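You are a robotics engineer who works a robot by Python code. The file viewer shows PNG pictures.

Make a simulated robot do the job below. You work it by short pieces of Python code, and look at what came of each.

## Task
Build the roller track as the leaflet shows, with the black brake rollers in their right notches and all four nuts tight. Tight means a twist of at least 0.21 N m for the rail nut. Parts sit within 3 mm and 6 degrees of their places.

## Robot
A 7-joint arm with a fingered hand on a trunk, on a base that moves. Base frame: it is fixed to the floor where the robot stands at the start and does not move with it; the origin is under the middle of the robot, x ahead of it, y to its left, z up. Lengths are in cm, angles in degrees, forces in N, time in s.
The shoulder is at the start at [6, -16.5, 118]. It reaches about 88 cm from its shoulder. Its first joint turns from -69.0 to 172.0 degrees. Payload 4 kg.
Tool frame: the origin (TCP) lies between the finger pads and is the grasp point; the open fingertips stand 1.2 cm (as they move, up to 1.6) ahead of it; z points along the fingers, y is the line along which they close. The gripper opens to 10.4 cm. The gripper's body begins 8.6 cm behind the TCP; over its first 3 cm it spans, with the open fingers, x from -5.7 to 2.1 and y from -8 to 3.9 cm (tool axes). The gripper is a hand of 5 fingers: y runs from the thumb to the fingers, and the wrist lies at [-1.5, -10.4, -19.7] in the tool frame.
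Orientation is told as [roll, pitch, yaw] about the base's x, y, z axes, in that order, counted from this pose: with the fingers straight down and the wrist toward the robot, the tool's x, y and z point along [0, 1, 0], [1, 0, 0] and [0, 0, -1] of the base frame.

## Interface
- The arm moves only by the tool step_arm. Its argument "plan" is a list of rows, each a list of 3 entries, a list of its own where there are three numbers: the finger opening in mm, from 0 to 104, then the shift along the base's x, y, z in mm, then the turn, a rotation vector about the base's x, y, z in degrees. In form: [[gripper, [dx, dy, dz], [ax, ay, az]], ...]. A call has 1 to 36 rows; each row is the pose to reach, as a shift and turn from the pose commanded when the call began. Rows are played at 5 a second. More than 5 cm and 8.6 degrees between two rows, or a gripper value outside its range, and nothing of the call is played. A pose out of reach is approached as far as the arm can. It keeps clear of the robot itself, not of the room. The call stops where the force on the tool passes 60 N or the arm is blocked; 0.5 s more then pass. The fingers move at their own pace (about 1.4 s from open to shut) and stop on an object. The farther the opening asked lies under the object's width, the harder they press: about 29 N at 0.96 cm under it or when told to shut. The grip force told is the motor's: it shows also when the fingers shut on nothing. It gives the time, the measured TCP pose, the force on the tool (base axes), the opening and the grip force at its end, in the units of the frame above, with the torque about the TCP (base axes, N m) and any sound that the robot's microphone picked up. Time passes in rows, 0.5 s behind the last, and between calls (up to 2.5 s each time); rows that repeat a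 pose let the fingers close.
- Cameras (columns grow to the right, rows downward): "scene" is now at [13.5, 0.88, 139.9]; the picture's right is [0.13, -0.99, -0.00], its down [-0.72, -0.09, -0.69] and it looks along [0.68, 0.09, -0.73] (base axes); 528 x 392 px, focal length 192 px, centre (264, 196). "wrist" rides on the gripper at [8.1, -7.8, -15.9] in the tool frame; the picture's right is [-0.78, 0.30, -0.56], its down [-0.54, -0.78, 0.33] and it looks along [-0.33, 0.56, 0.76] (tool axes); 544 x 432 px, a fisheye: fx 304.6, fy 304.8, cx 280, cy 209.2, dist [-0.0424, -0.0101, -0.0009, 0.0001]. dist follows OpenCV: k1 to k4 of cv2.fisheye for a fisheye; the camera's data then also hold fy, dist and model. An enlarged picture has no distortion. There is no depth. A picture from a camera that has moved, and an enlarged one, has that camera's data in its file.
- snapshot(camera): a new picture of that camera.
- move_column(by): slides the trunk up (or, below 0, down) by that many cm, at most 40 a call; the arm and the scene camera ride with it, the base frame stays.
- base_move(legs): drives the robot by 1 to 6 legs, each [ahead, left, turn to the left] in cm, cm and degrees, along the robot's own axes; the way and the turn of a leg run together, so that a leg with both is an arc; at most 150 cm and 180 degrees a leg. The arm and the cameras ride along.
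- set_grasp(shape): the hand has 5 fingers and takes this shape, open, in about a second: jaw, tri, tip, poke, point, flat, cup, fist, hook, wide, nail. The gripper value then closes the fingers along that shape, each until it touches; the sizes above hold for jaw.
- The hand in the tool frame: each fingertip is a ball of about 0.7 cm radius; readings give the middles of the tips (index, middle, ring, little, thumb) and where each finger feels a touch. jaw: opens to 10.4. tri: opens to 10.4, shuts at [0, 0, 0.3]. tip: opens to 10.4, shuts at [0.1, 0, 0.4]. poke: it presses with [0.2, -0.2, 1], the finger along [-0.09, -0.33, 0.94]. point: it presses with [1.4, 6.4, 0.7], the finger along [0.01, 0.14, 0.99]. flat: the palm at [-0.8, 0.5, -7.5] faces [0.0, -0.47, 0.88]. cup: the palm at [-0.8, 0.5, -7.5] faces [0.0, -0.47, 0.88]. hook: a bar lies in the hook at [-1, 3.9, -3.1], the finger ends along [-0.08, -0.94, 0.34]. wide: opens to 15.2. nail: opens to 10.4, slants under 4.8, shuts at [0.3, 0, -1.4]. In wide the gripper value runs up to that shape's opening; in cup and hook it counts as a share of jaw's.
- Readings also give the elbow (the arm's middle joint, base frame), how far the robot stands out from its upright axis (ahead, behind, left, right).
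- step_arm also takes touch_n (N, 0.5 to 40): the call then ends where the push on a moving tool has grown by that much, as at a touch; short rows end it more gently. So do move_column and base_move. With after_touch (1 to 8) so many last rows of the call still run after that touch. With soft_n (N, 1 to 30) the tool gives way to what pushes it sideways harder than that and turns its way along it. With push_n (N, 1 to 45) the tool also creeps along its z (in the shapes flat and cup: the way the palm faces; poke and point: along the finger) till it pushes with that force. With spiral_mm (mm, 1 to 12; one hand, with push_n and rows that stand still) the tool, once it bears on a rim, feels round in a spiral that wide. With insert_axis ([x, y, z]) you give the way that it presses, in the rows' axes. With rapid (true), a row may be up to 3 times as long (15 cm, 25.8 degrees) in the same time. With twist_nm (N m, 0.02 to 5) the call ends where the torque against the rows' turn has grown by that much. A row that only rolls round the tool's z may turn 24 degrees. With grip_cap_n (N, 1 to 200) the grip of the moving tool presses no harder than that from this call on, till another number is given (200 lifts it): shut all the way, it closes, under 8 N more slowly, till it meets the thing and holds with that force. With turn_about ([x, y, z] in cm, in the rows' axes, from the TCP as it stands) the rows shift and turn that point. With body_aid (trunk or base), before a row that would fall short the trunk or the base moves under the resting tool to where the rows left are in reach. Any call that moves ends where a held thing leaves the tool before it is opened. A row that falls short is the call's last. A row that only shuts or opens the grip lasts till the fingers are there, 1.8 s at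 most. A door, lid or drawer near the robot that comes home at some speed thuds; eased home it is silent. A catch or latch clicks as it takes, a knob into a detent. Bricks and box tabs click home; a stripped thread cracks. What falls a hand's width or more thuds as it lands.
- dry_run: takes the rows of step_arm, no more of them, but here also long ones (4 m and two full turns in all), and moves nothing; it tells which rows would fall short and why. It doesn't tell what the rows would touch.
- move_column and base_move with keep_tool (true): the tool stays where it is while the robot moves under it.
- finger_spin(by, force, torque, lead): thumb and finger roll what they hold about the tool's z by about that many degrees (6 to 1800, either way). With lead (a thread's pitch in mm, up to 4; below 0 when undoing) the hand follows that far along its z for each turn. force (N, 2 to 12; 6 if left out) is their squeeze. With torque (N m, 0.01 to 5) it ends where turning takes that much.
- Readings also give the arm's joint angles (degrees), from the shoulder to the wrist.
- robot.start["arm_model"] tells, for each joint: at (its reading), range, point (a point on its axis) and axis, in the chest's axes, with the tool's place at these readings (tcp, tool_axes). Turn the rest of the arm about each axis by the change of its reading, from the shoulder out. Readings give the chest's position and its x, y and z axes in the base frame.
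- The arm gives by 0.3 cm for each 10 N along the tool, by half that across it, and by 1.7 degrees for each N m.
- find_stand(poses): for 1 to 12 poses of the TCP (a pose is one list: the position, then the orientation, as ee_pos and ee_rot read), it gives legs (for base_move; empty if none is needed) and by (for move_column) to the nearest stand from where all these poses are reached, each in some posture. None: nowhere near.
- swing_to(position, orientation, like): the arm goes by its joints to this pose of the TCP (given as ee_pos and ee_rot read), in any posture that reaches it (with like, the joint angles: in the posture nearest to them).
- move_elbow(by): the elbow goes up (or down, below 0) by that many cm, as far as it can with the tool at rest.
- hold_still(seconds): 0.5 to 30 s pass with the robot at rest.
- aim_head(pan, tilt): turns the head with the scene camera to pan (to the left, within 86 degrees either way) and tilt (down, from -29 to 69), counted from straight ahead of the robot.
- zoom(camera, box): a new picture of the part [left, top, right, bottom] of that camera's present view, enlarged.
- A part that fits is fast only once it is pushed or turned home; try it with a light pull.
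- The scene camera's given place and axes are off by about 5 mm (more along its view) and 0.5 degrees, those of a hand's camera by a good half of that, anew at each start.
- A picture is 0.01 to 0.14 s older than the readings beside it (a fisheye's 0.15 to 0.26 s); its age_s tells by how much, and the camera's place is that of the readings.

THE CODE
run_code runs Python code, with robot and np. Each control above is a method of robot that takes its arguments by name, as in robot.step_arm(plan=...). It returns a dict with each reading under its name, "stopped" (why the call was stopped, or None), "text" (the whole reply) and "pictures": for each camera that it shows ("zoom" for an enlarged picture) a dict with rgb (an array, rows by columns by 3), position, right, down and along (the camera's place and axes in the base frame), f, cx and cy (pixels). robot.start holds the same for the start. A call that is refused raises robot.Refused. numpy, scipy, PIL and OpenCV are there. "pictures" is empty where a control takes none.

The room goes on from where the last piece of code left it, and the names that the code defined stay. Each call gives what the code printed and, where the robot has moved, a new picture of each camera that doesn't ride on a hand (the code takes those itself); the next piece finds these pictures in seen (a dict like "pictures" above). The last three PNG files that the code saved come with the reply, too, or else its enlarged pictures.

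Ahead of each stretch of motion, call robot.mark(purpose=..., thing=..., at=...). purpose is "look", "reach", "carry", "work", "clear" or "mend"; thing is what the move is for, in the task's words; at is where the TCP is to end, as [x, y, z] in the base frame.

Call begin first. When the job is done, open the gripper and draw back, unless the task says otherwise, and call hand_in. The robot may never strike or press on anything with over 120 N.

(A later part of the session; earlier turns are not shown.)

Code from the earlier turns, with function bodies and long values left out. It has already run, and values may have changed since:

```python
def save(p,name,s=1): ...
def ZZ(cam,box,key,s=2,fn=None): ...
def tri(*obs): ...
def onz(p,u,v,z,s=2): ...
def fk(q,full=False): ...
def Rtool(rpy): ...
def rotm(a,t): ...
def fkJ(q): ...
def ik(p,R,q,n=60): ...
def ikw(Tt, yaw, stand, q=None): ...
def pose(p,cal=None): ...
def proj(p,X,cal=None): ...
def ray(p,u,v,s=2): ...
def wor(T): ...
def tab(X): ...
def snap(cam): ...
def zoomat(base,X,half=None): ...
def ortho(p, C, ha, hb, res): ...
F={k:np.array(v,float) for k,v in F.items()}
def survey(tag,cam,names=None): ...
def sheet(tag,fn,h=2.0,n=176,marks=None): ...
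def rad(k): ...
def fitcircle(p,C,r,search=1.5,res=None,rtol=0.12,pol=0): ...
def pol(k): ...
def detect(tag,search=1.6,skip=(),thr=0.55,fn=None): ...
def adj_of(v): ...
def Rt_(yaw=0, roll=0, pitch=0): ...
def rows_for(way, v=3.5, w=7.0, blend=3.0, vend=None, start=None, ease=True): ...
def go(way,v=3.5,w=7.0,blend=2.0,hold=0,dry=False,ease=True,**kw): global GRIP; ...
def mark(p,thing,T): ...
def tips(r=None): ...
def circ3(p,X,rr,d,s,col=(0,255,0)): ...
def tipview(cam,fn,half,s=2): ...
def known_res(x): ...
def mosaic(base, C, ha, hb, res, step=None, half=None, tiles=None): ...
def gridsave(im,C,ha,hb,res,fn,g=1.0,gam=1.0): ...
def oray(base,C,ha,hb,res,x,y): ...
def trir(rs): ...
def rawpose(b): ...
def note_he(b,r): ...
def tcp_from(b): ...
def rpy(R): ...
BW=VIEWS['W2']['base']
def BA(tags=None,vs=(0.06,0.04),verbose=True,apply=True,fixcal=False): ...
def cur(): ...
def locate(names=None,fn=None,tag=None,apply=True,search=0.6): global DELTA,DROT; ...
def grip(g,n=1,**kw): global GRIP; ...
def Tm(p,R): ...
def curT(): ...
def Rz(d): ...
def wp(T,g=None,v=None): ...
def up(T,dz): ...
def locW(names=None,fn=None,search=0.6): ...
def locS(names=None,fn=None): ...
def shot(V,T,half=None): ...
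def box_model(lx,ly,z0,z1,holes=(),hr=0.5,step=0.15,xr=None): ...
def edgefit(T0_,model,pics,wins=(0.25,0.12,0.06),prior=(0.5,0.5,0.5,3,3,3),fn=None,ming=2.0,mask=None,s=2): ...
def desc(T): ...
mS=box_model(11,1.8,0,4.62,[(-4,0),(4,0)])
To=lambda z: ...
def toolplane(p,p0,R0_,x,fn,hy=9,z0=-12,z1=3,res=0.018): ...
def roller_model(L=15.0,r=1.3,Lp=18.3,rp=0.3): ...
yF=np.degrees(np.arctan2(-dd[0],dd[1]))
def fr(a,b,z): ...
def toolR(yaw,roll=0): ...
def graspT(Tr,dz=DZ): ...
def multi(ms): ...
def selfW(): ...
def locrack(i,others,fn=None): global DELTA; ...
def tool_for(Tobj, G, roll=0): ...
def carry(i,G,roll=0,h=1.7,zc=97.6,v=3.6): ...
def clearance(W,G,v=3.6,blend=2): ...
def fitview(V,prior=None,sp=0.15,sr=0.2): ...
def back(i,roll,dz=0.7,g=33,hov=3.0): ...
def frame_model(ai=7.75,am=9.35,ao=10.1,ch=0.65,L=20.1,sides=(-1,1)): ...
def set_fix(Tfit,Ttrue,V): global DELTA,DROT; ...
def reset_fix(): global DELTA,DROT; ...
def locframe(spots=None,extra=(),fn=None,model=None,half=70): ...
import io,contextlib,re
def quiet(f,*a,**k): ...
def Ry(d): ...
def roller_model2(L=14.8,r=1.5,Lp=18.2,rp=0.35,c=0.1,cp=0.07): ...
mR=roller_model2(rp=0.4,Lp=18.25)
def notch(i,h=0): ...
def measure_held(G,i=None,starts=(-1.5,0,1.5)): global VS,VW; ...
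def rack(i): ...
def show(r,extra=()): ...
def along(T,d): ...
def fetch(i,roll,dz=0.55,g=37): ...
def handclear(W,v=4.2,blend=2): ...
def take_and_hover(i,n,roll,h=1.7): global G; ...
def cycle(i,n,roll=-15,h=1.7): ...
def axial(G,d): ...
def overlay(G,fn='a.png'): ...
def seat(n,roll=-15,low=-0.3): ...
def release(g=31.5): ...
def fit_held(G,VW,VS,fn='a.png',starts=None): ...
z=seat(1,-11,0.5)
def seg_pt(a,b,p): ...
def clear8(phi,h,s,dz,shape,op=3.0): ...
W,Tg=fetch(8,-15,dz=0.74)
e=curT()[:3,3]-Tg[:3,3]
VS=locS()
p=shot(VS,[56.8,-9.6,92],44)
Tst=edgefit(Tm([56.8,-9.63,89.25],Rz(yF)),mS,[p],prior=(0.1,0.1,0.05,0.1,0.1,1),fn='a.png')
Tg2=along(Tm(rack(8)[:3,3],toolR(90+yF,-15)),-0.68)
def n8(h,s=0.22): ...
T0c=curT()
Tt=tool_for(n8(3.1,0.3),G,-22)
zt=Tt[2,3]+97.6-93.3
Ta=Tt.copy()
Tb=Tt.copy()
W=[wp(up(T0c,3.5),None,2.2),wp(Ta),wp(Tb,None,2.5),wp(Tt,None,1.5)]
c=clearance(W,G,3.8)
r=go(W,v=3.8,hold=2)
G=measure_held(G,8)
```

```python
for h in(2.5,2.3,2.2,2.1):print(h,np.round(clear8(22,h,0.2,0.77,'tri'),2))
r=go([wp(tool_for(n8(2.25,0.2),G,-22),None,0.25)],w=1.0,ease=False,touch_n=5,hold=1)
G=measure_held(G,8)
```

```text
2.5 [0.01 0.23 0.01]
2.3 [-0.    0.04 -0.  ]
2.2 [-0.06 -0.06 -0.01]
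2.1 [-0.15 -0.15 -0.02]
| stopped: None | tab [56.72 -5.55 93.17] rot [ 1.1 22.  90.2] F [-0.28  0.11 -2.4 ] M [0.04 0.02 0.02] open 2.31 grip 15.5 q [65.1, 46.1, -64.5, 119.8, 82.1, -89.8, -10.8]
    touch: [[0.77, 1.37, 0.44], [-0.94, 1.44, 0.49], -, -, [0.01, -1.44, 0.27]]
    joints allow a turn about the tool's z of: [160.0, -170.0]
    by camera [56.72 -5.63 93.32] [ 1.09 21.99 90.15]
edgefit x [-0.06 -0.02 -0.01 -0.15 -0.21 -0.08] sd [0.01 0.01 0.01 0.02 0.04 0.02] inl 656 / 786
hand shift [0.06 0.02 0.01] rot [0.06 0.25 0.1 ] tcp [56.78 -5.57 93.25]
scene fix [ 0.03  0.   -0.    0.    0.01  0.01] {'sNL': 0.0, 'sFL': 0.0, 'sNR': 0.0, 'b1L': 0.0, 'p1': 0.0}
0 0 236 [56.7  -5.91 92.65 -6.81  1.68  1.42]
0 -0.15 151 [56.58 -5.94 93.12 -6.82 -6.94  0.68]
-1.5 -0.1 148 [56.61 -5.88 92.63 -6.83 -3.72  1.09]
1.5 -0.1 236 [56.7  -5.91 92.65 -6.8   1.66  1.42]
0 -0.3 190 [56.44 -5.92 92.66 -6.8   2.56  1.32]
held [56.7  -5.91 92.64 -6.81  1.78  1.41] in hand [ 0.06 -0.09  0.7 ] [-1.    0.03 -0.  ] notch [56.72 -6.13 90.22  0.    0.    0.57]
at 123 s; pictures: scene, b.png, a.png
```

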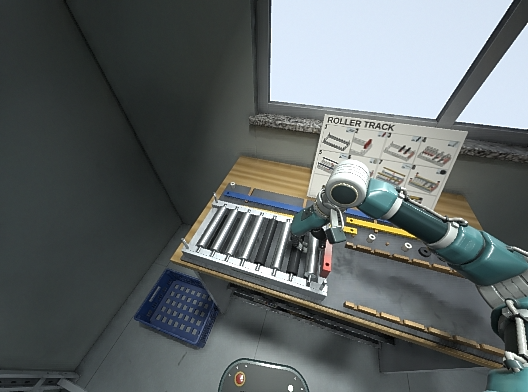

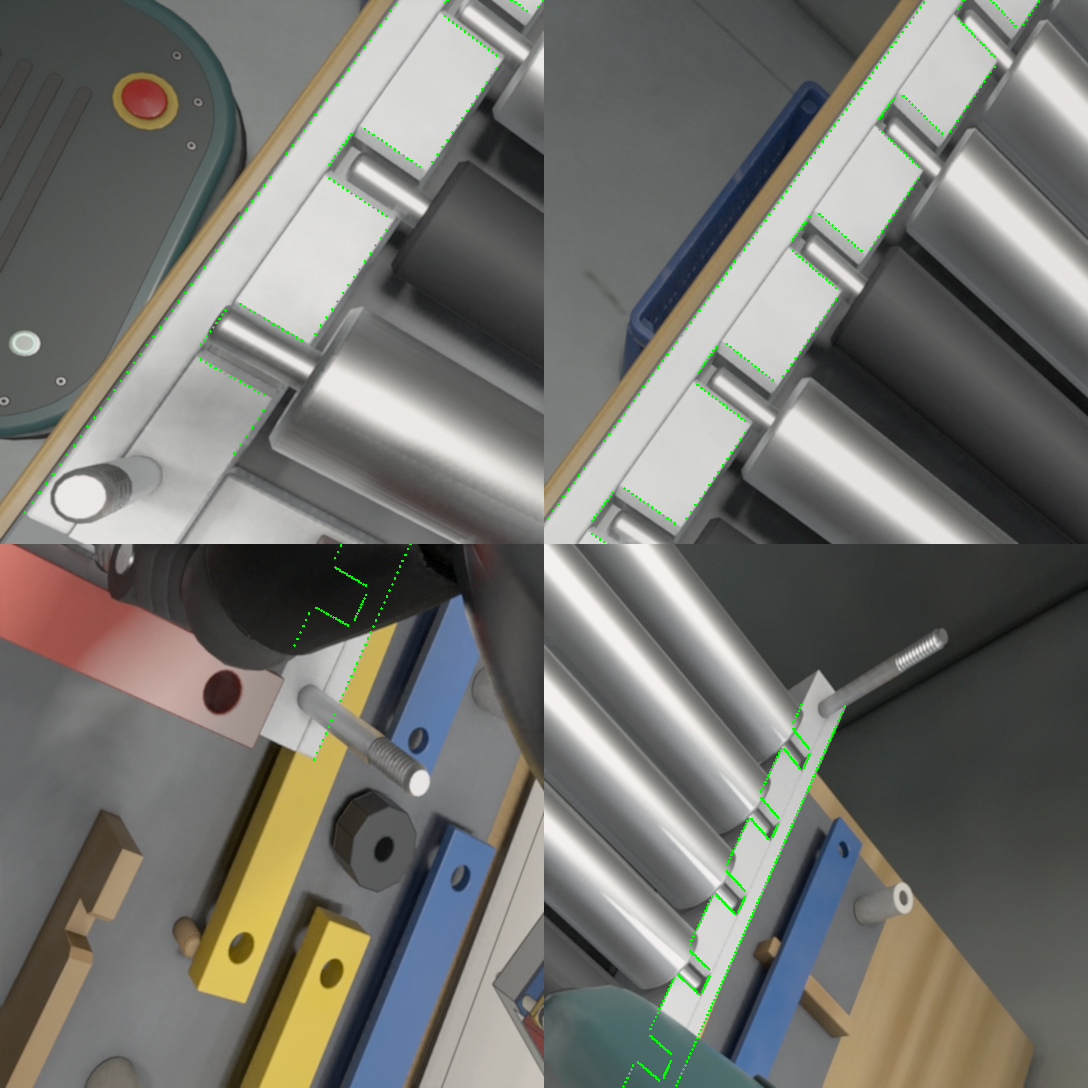

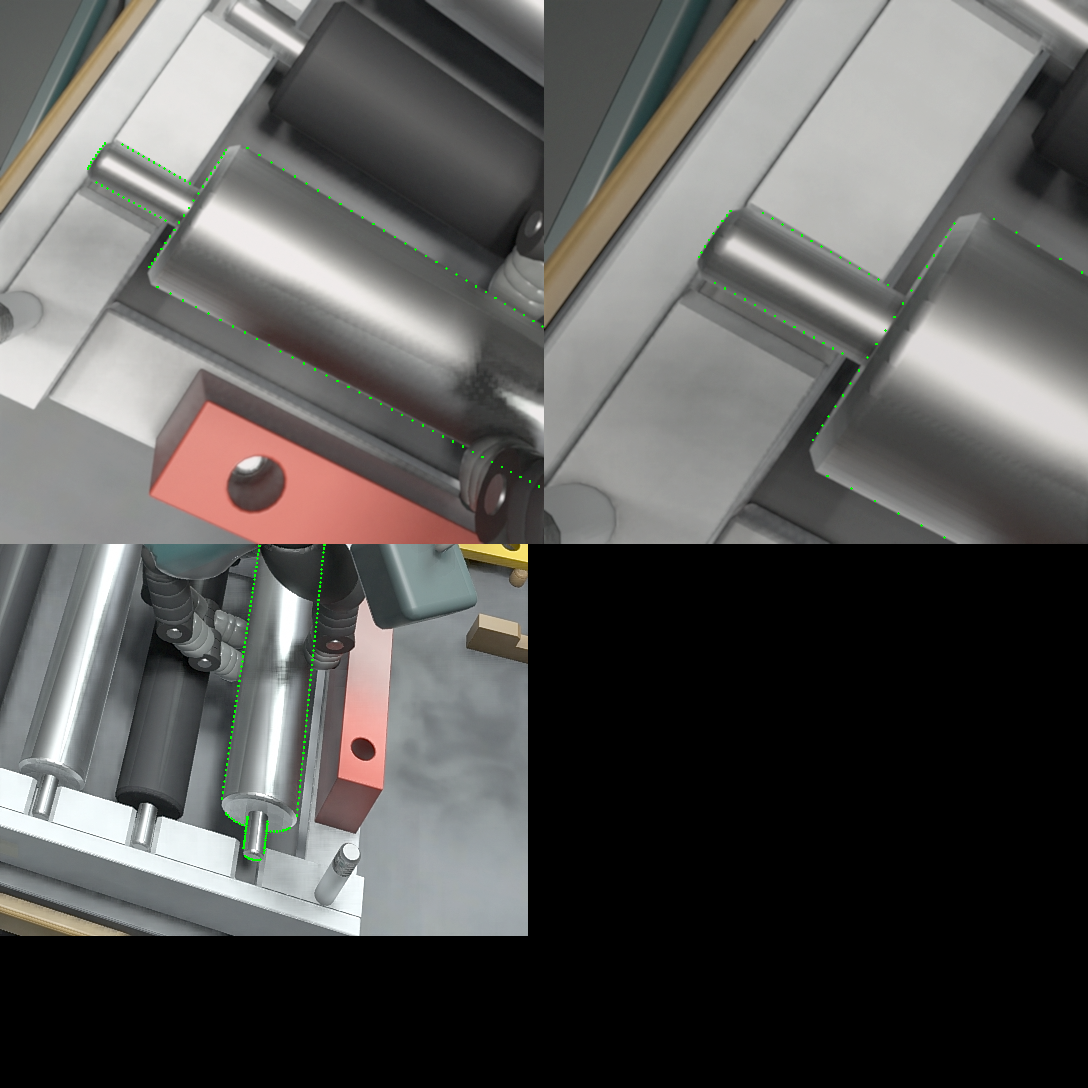

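```python
r=go([wp(tool_for(n8(2.2,0.17),G,-22),None,0.15)],w=1.0,ease=False)
print(desc(curT()@G))
release(30.5)
VW=locframe();VS=locS()
pics=[shot(VW,notch(8)[:3,3]+[-5,0,0],80),shot(VS,notch(8)[:3,3]+[-2,0,0],55)]
T=edgefit(notch(8),mR,pics,wins=(0.2,0.1,0.05),prior=(0.2,0.2,0.2,0.01,1,1),fn='a.png');print(desc(T))
```

```text
| stopped: None | tab [56.72 -5.58 93.13] rot [-0.5 22.2 89.1] F [ 1.73 -0.26  1.1 ] M [ 0.1  -0.06 -0.06] open 2.31 grip 14.9 q [64.9, 46.4, -64.8, 120.9, 80.3, -89.4, -9.7]
    touch: [[0.97, 1.38, 0.51], [-0.86, 1.5, 0.51], -, -, [0.05, -1.53, 0.33]]
    joints allow a turn about the tool's z of: [170.0, -180.0]
    by camera [56.69 -5.7  93.1 ] [-0.47 21.97 89.  ]
[56.64 -5.98 92.5  -7.09  0.11  0.8 ]
| stopped: None | tab [56.72 -5.61 93.17] rot [-0.4 22.  89. ] F [ 1.56 -0.41  4.2 ] M [ 0.15 -0.02 -0.03] open 3.11 grip 0.0 q [64.9, 46.4, -64.7, 120.9, 80.4, -89.4, -9.8]
    mean force: [0.17, -0.5, 3.16]
    fingertips: [[0.89, 2.24, 0.36], [-0.88, 2.09, 0.3], [-2.47, -0.49, -6.54], [-3.73, -0.65, -7.14], [-0.02, -2.37, 0.34]]
    touch: [-, [-0.74, 3.99, -0.05], -, -, -]
    joints allow a turn about the tool's z of: [170.0, -180.0]
    by camera [56.71 -5.57 93.14] [-0.51 21.81 88.97]
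edgefit x [-0.01  0.07  0.    0.19 -0.23  0.01] sd [0.   0.   0.01 0.02 0.04 0.01] inl 657 / 770
hand shift [ 0.01 -0.07 -0.  ] rot [-0.36  0.15 -0.01] tcp [56.72 -5.66 93.15]
scene fix [0.03 0.01 0.   0.   0.01 0.01] {'sNL': 0.0, 'sFL': 0.0, 'sNR': 0.0, 'b1L': 0.0, 'p1': 0.0}
edgefit x [-0.12  0.09  0.    0.    3.08  0.38] sd [0.01 0.01 0.03 0.01 0.17 0.09] inl 87 / 181
[56.6  -6.04 90.22  0.01  3.08  0.94]
at 126 s; pictures: scene, a.png
```

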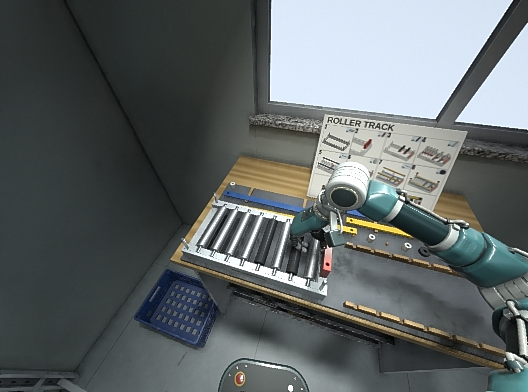

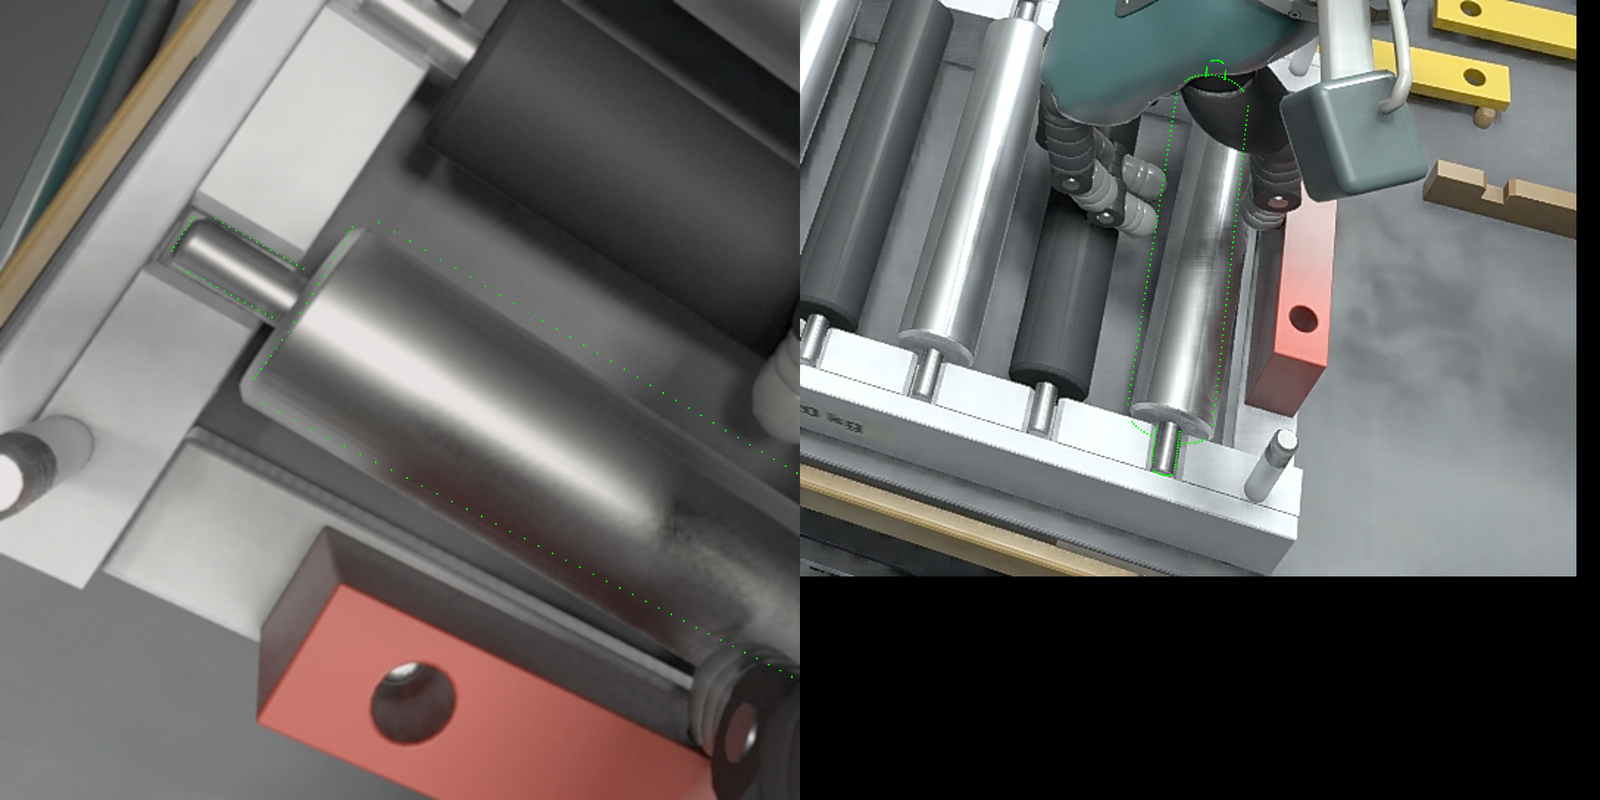

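```python
pics=[shot(VW,notch(8)[:3,3]+[-5,0,0],80),shot(VS,notch(8)[:3,3]+[-2,0,0],55)]
best=None
for yw in(-1,-2,-3,-4):
  for pt in(0,-1.5,-3.2):
    T0_=notch(8)@Tm([-9,0,0.1],Rz(yw)@Ry(pt))@Tm([9,0,0],np.eye(3))
    T,txt=quiet(edgefit,T0_,mR,pics,wins=(0.2,0.1,0.05),prior=(0.2,0.3,0.3,0.01,2,2));n=int(re.search(r'inl (\d+)',txt).group(1));print(yw,pt,n,desc(T))
    if best is None or n>best[0]:best=(n,T)
T8=best[1];quiet(edgefit,T8,mR,pics,wins=(0.05,),prior=(1e-4,)*6,fn='a.png')
for x in(-9.1,9.1):print((np.linalg.inv(notch(8))@T8@[x,0,0,1])[:3])
save(shot(VW,[65,-7,91],45),'b.png',2)
```

```text
-1 0 154 [56.69 -6.5  90.29 -0.01  1.23 -1.77]
-1 -1.5 161 [56.61 -6.49 90.86  0.05 -3.03 -1.8 ]
-1 -3.2 172 [56.61 -6.51 90.74  0.08 -2.68 -1.9 ]
-2 0 161 [56.54 -6.51 90.55 -0.01  1.48 -2.24]
-2 -1.5 175 [56.6  -6.51 90.67  0.02 -2.1  -1.92]
-2 -3.2 172 [56.61 -6.51 90.76  0.02 -2.8  -1.89]
-3 0 146 [56.61 -6.53 90.39  0.    1.1  -2.15]
-3 -1.5 172 [56.59 -6.51 90.54 -0.01 -1.2  -1.98]
-3 -3.2 170 [56.61 -6.51 90.75 -0.03 -2.79 -1.9 ]
-4 0 98 [56.61 -6.71 90.61  0.   -0.21 -3.69]
-4 -1.5 95 [56.61 -6.72 90.61  0.01 -0.3  -3.82]
-4 -3.2 111 [56.61 -6.73 90.98  0.02 -2.77 -3.79]
[-9.21  0.01  0.12]
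[ 8.96 -0.78  0.79]
at 126 s; pictures: a.png, b.png
```

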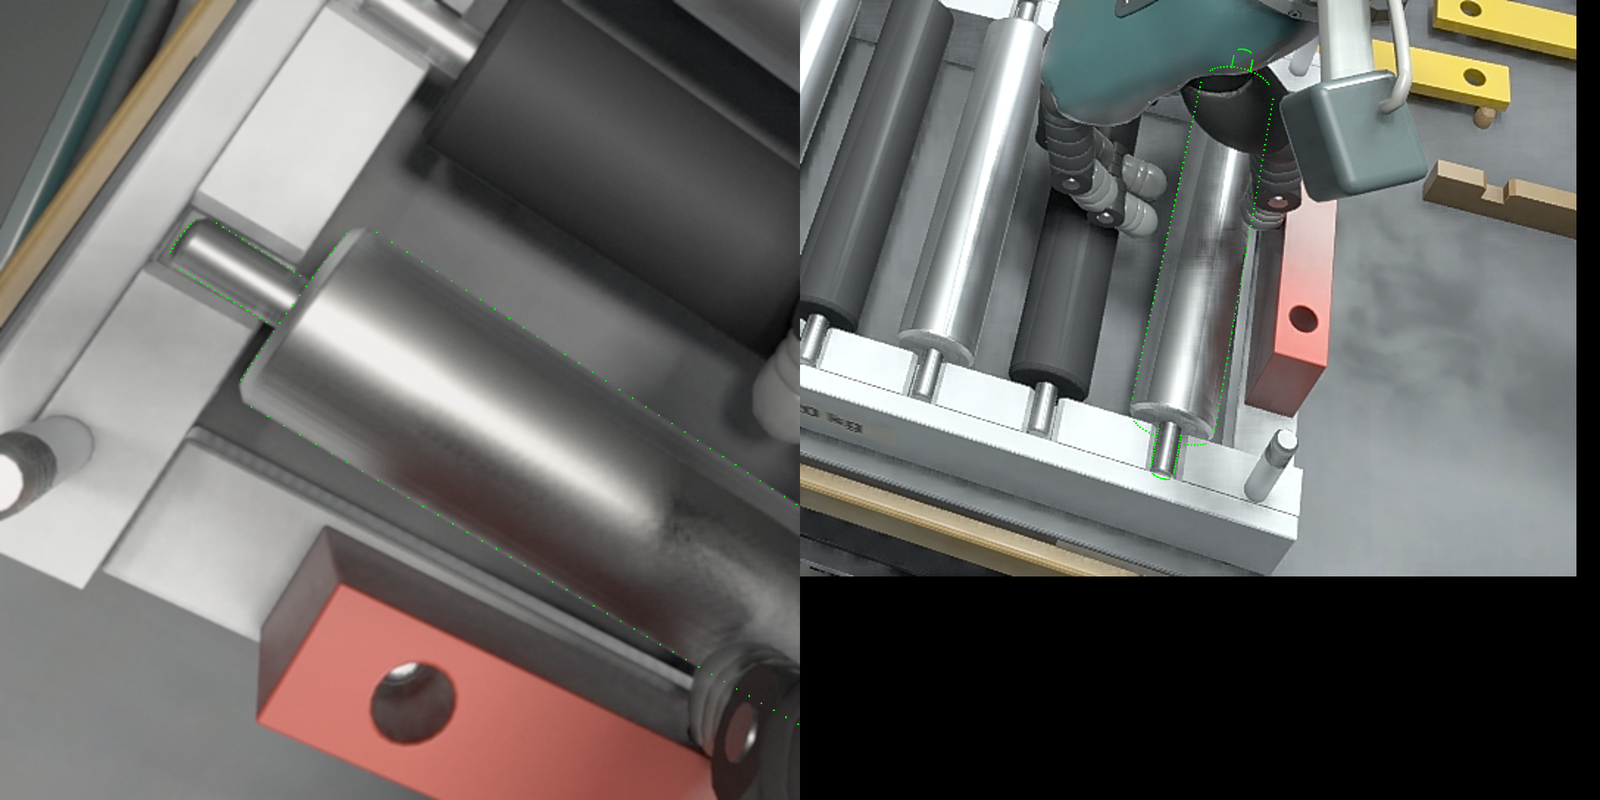

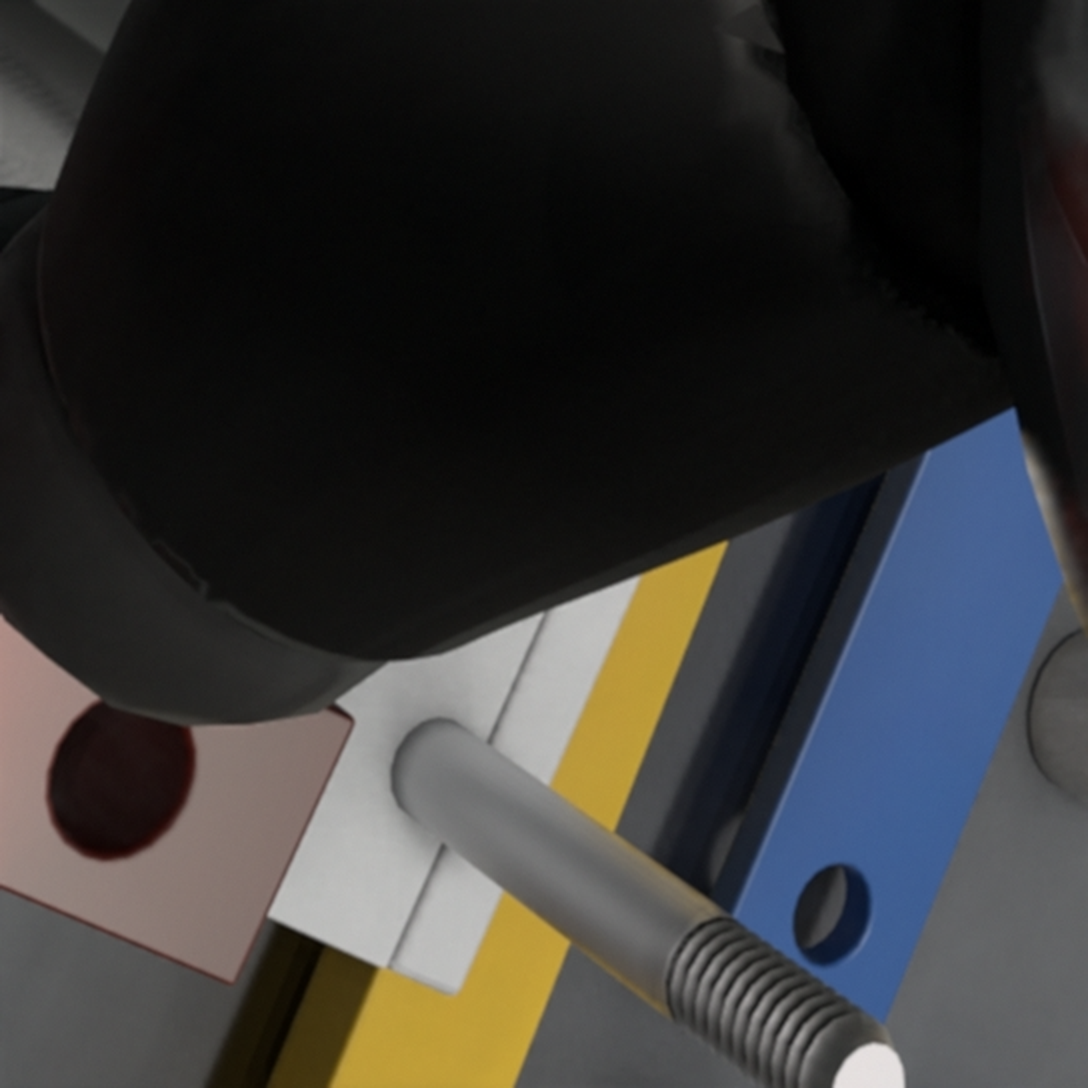

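```python
T0c=curT();Th=Tm([59.6,-10.85,95.3],toolR(90+yF,0))
Ta=along(T0c,-2.0);Tb=Th.copy();Tb[:3,3]=[58,-7.2,96.2]
mark('mend','steel roller',[59.6,-10.1,93.1])
r=go([wp(Ta,None,1.5),wp(Tb,45),wp(up(Th,0.7),45,2),wp(Th,45,1)],v=2.5,hold=2);print(r['fingertips'])
VW=locW(['sNR','sFR','y1R','y2L','b2L','n0','p3','b1R'],fn='b.png');print(cur()[0],np.round(cur()[0]+np.array(r['fingertips'])@curT()[:3,:3].T,2))
VS=locS();save(shot(VS,[58,-7,91],50),'a.png',2);save(BW,'c.png',2)
```

```text
| stopped: None | tab [ 59.55 -10.87  95.15] rot [-0.3  0.5 90. ] F [-0.35  0.46  0.  ] M [-0.   -0.03 -0.04] open 4.51 grip 0.0 q [53.0, 64.9, -50.7, 118.4, 98.7, -70.4, -34.4]
    mean force: [0.03, -0.27, 0.15]
    joints allow a turn about the tool's z of: [170.0, -160.0]
    by camera [ 59.5  -10.75  95.12] [-0.36  0.45 90.09]
[[0.91, 2.85, 0.48], [-0.79, 2.85, 0.34], [-2.58, -0.69, -5.62], [-3.58, -0.76, -6.22], [-0.02, -3.08, 0.23]]
locate L33 delta [ 0.09 -0.05  0.02] rot [-0.    0.01 -0.09] sd [0.05 0.06 0.04] {'sNR': 0.0, 'y1R': 0.0, 'y2L': 0.0, 'b2L': 0.0, 'n0': 0.0}
[ 59.59 -10.8   95.14] [[ 58.69  -7.95  94.63]
 [ 60.38  -7.95  94.78]
 [ 62.14 -11.44 100.78]
 [ 63.13 -11.51 101.39]
 [ 59.61 -13.88  94.93]]
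scene fix [ 0.03  0.01 -0.01  0.    0.    0.01] {'sNL': 0.0, 'sFL': 0.0, 'sNR': 0.0, 'b1L': 0.0, 'p1': 0.0, 'p2': 0.0}
at 129 s; pictures: scene, b.png, a.png, c.png
```

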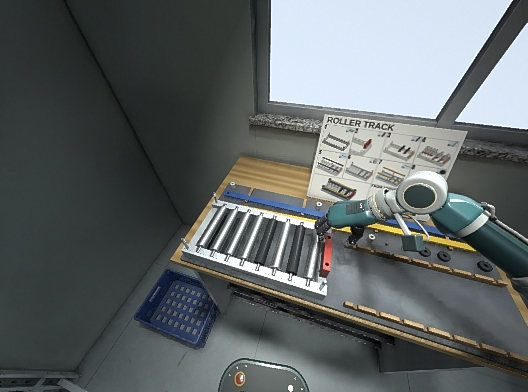

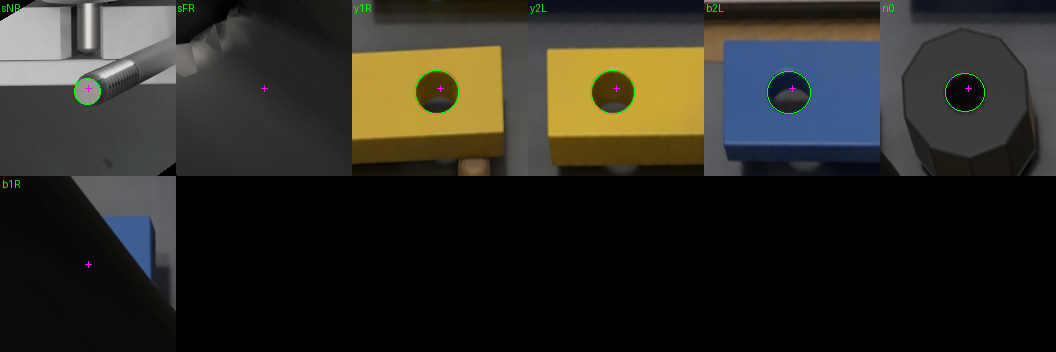

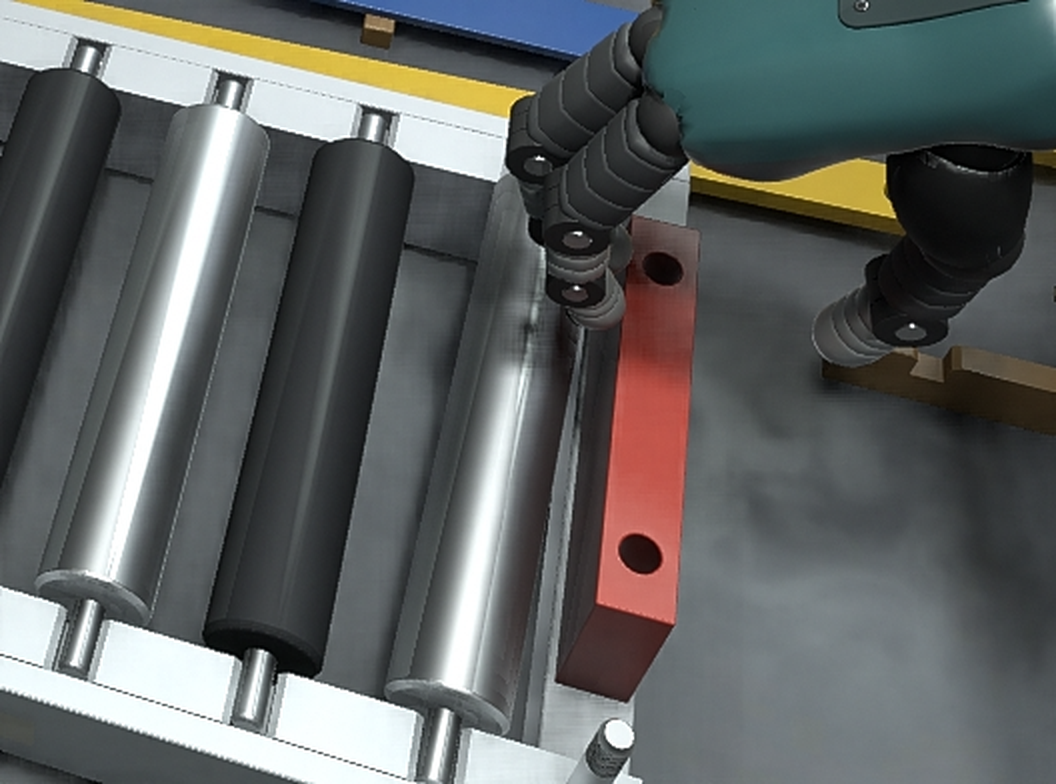

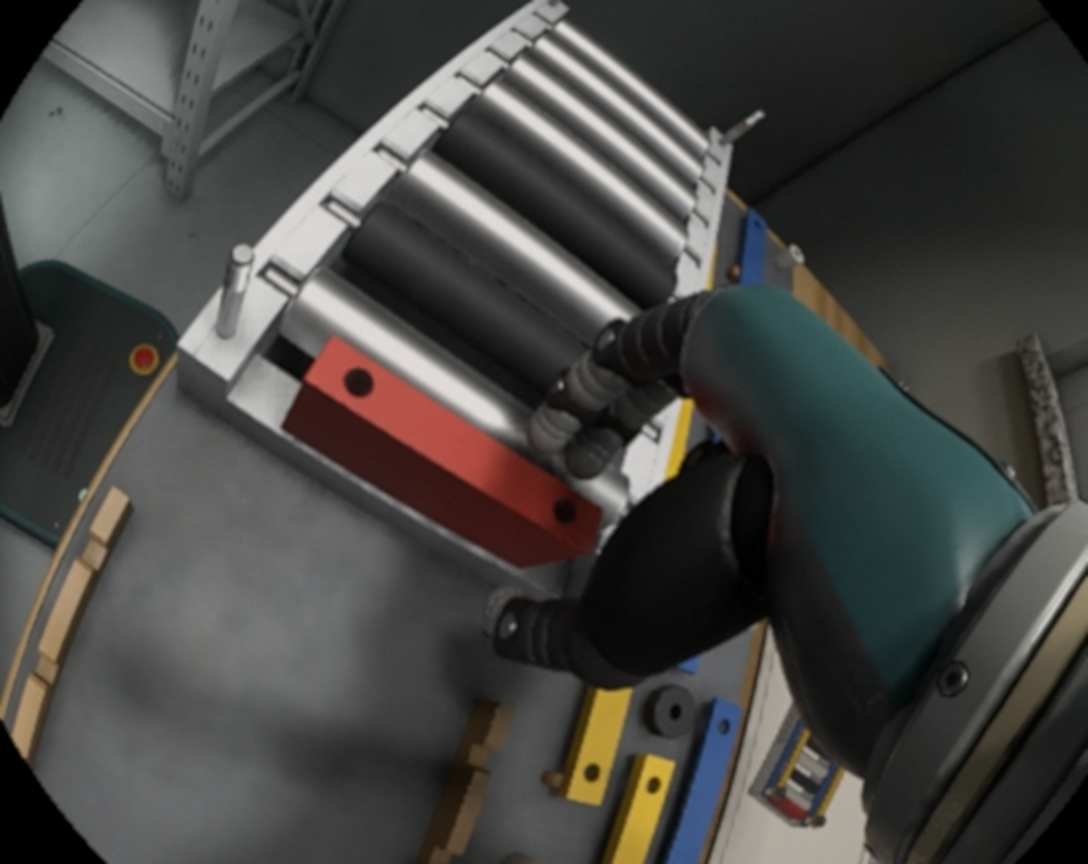

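```python
def fit8(fn='a.png'):
    pics=[shot(VW,notch(8)[:3,3]+[-5,0,0],70),shot(VW,notch(8)[:3,3]+[6,0,0],45),shot(VS,notch(8)[:3,3]+[0,0,0],55)]
    best=None
    for yw,pt in((0,0),(-1.5,-3),(-2.5,-3.1),(-3.5,-3.1),(-4.5,-3.1)):
        T0_=notch(8)@Tm([-9.1,0,0.03],Rz(yw)@Ry(pt))@Tm([9,0,0],np.eye(3))
        T,txt=quiet(edgefit,T0_,mR,pics,wins=(0.15,0.1,0.05),prior=(0.1,0.2,0.1,0.01,0.3,1));n=int(re.search(r'inl (\d+)',txt).group(1));print(yw,pt,n,desc(T))
        if best is None or n>best[0]:best=(n,T)
    T8=best[1];quiet(edgefit,T8,mR,pics,wins=(0.05,),prior=(1e-4,)*6,fn=fn)
    for x in(-9.1,9.1):print((np.linalg.inv(notch(8))@T8@[x,0,0,1])[:3])
    return T8
T8=fit8()
```

```text
0 0 134 [56.74 -6.17 90.25 -0.    0.02  0.28]
-1.5 -3 160 [56.75 -6.39 90.56 -0.01 -1.49 -0.79]
-2.5 -3.1 215 [56.76 -6.51 90.73 -0.   -3.12 -1.89]
-3.5 -3.1 181 [56.72 -6.51 90.74 -0.06 -3.04 -1.91]
-4.5 -3.1 105 [56.67 -6.79 90.7   0.02 -1.8  -4.39]
[-9.04  0.01  0.01]
[ 9.11 -0.77  1.  ]
at 129 s; pictures: a.png
```

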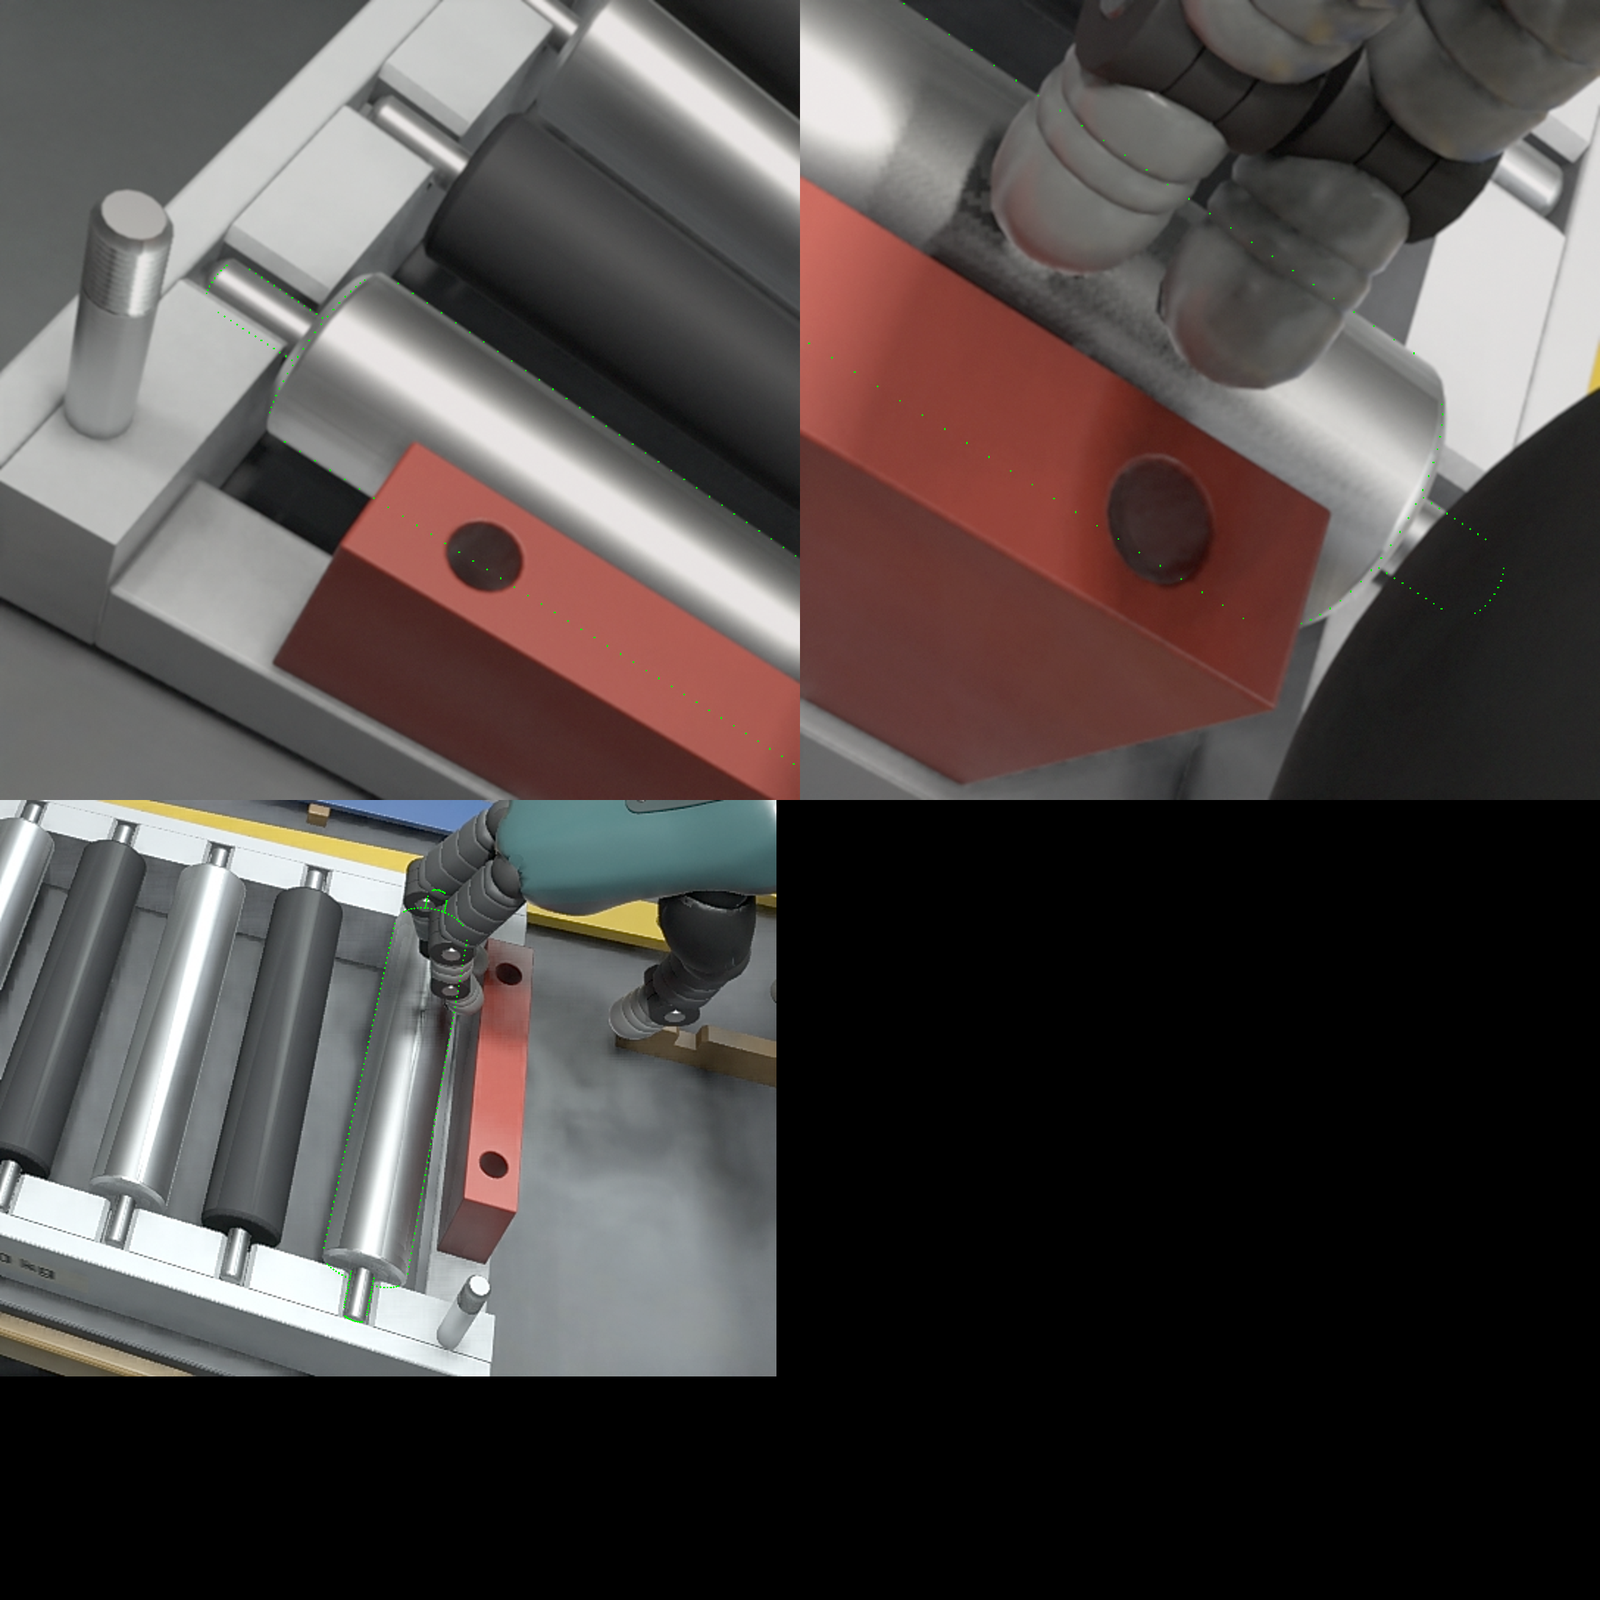

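```python
T0c=curT();Ta=up(T0c,-2.05);Tb=Ta.copy();Tb[1,3]+=0.65
r=go([wp(Ta,None,0.5),wp(Tb,None,0.17)],ease=False,touch_n=6)
VW=locW(['sNR','y1R','y2L','b2L','n0','p3']);VS=locS();T8=fit8()
```

```text
| stopped: None | tab [ 59.54 -10.22  93.02] rot [-0.3  0.5 90. ] F [-0.13 -0.59 -0.1 ] M [ 0.01  0.03 -0.02] open 4.41 grip 0.1 q [52.6, 64.3, -53.7, 118.0, 96.8, -67.6, -34.9]
    joints allow a turn about the tool's z of: [170.0, -160.0]
    by camera [ 59.5  -10.26  93.18] [-0.31  0.54 90.05]
locate L35 delta [ 0.06  0.1  -0.12] rot [ 0.05  0.04 -0.02] sd [0.05 0.06 0.03] {'sNR': 0.0, 'y1R': 0.0, 'y2L': 0.0, 'b2L': 0.0, 'n0': 0.01}
scene fix [ 0.04  0.02 -0.01 -0.01  0.    0.01] {'sNL': 0.0, 'sFL': 0.0, 'sNR': 0.0, 'b1L': 0.0, 'p1': 0.0, 'p2': 0.0}
0 0 179 [56.69 -6.14 90.24 -0.    0.04  0.45]
-1.5 -3 127 [56.75 -6.42 90.63  0.03 -2.69 -1.5 ]
-2.5 -3.1 103 [56.58 -6.59 90.86  0.01 -3.38 -2.12]
-3.5 -3.1 88 [56.6  -6.7  90.84  0.01 -1.97 -3.25]
-4.5 -3.1 100 [56.61 -6.83 90.91  0.   -2.2  -3.95]
[-9.14  0.01  0.03]
[ 9.06 -0.03  0.02]
at 131 s; pictures: scene, a.png
```

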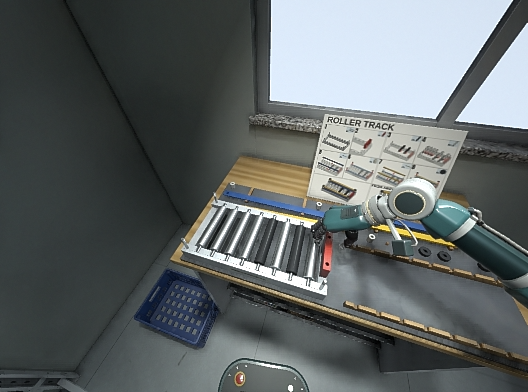

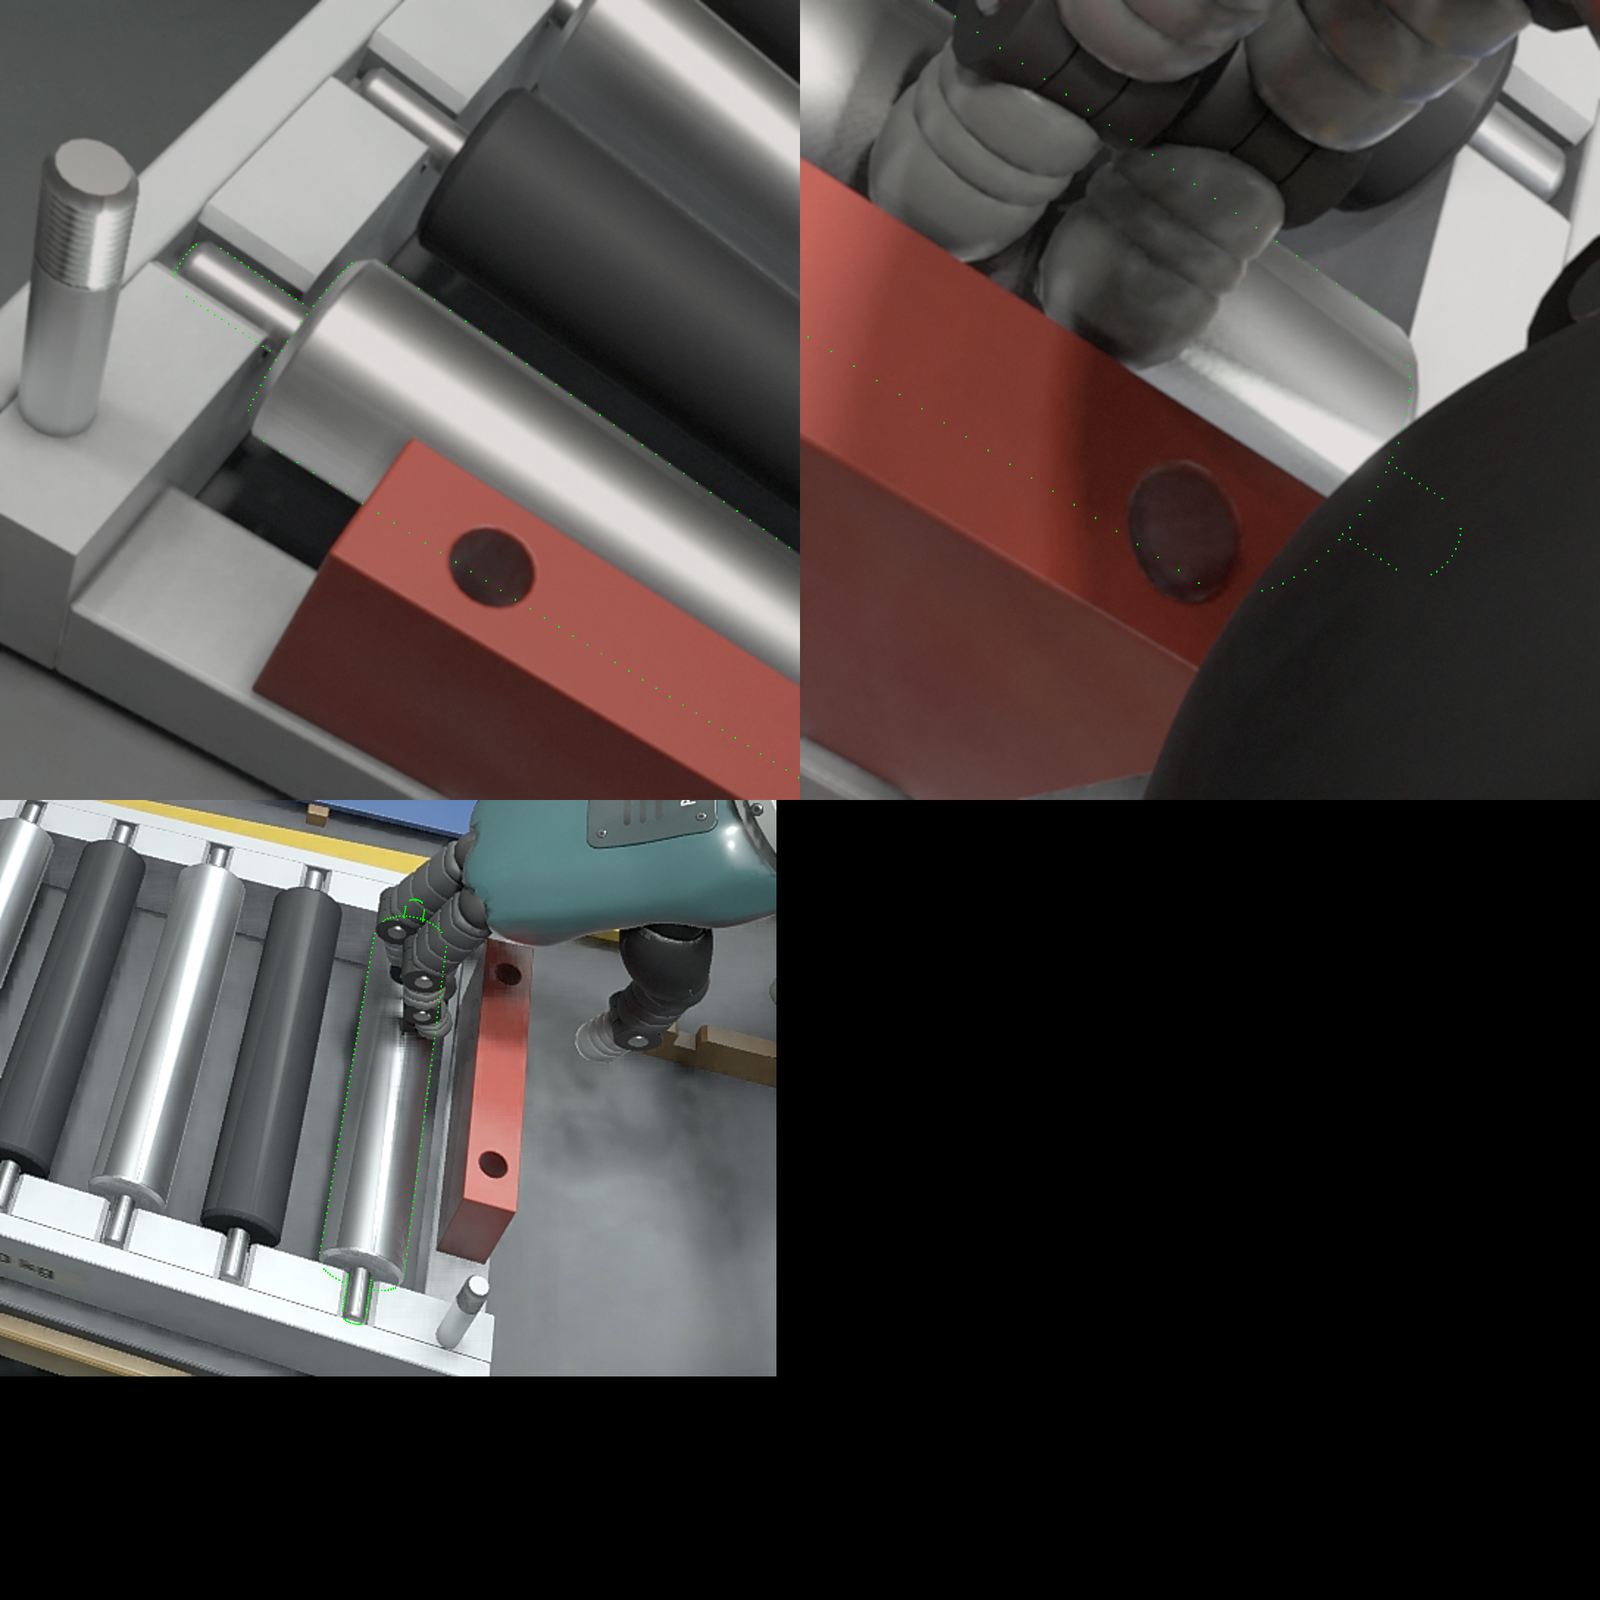

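```python
cB1=(F['b1L']+F['b1R'])/2;d=F['b1L']-F['b1R'];yB1=np.degrees(np.arctan2(-d[0],d[1]));print(cB1,yB1)
T0c=curT();Th=Tm([cB1[0],cB1[1],92.5],toolR(yB1))
W=[wp(up(T0c,4.0),None,2.2),([64,-1,98.5],Rt_(50),38),([72.5,8.5,96.5],Rt_(5),32),wp(Th,32,2.2)]
go(W,dry=True)
mark('reach','blue strip',[cB1[0],cB1[1],87.75])
r=go(W,v=3.8,w=8,hold=2)
VW=locW(['b1L','b1R','p1','p2','sFL','sFR','sNL','y1L','n0'],fn='b.png');VS=locS()
save(BW,'c.png',2);save(shot(VS,[70,5,88],110),'a.png',2)
```

```text
[73.56  9.44 87.59] 0.5792779513032538
18 every row is in reach
fingertips at the last pose, as now bent (base frame): [[67.3, 37.9, 92.1], [67.9, 36.4, 92.2], [65.1, 33.4, 98.2], [65.5, 32.3, 98.8], [62.0, 34.8, 92.3]]
| stopped: None | tab [73.54  9.5  92.56] rot [-0.2 -0.2  1. ] F [ 0.09  0.5  -0.1 ] M [ 0.02 -0.02 -0.02] open 3.32 grip 0.1 q [66.6, 18.5, -68.9, 94.5, 31.7, -94.3, 72.3]
    mean force: [0.26, 0.1, -0.26]
    joints allow a turn about the tool's z of: [110.0, -160.0]
    by camera [73.41  9.54 92.65] [-0.08 -0.19  0.81]
locate L37 delta [ 0.18 -0.05 -0.12] rot [-0.02  0.01 -0.03] sd [0.06 0.08 0.04] {'b1L': 0.01, 'b1R': 0.0, 'p1': 0.01}
scene fix [ 0.02  0.01 -0.01  0.    0.    0.01] {'sNL': 0.0, 'sFL': 0.0, 'sNR': 0.0, 'sFR': 0.0, 'b1L': 0.0, 'b1R': 0.0, 'p1': 0.0}
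at 135 s; pictures: scene, b.png, c.png, a.png
```

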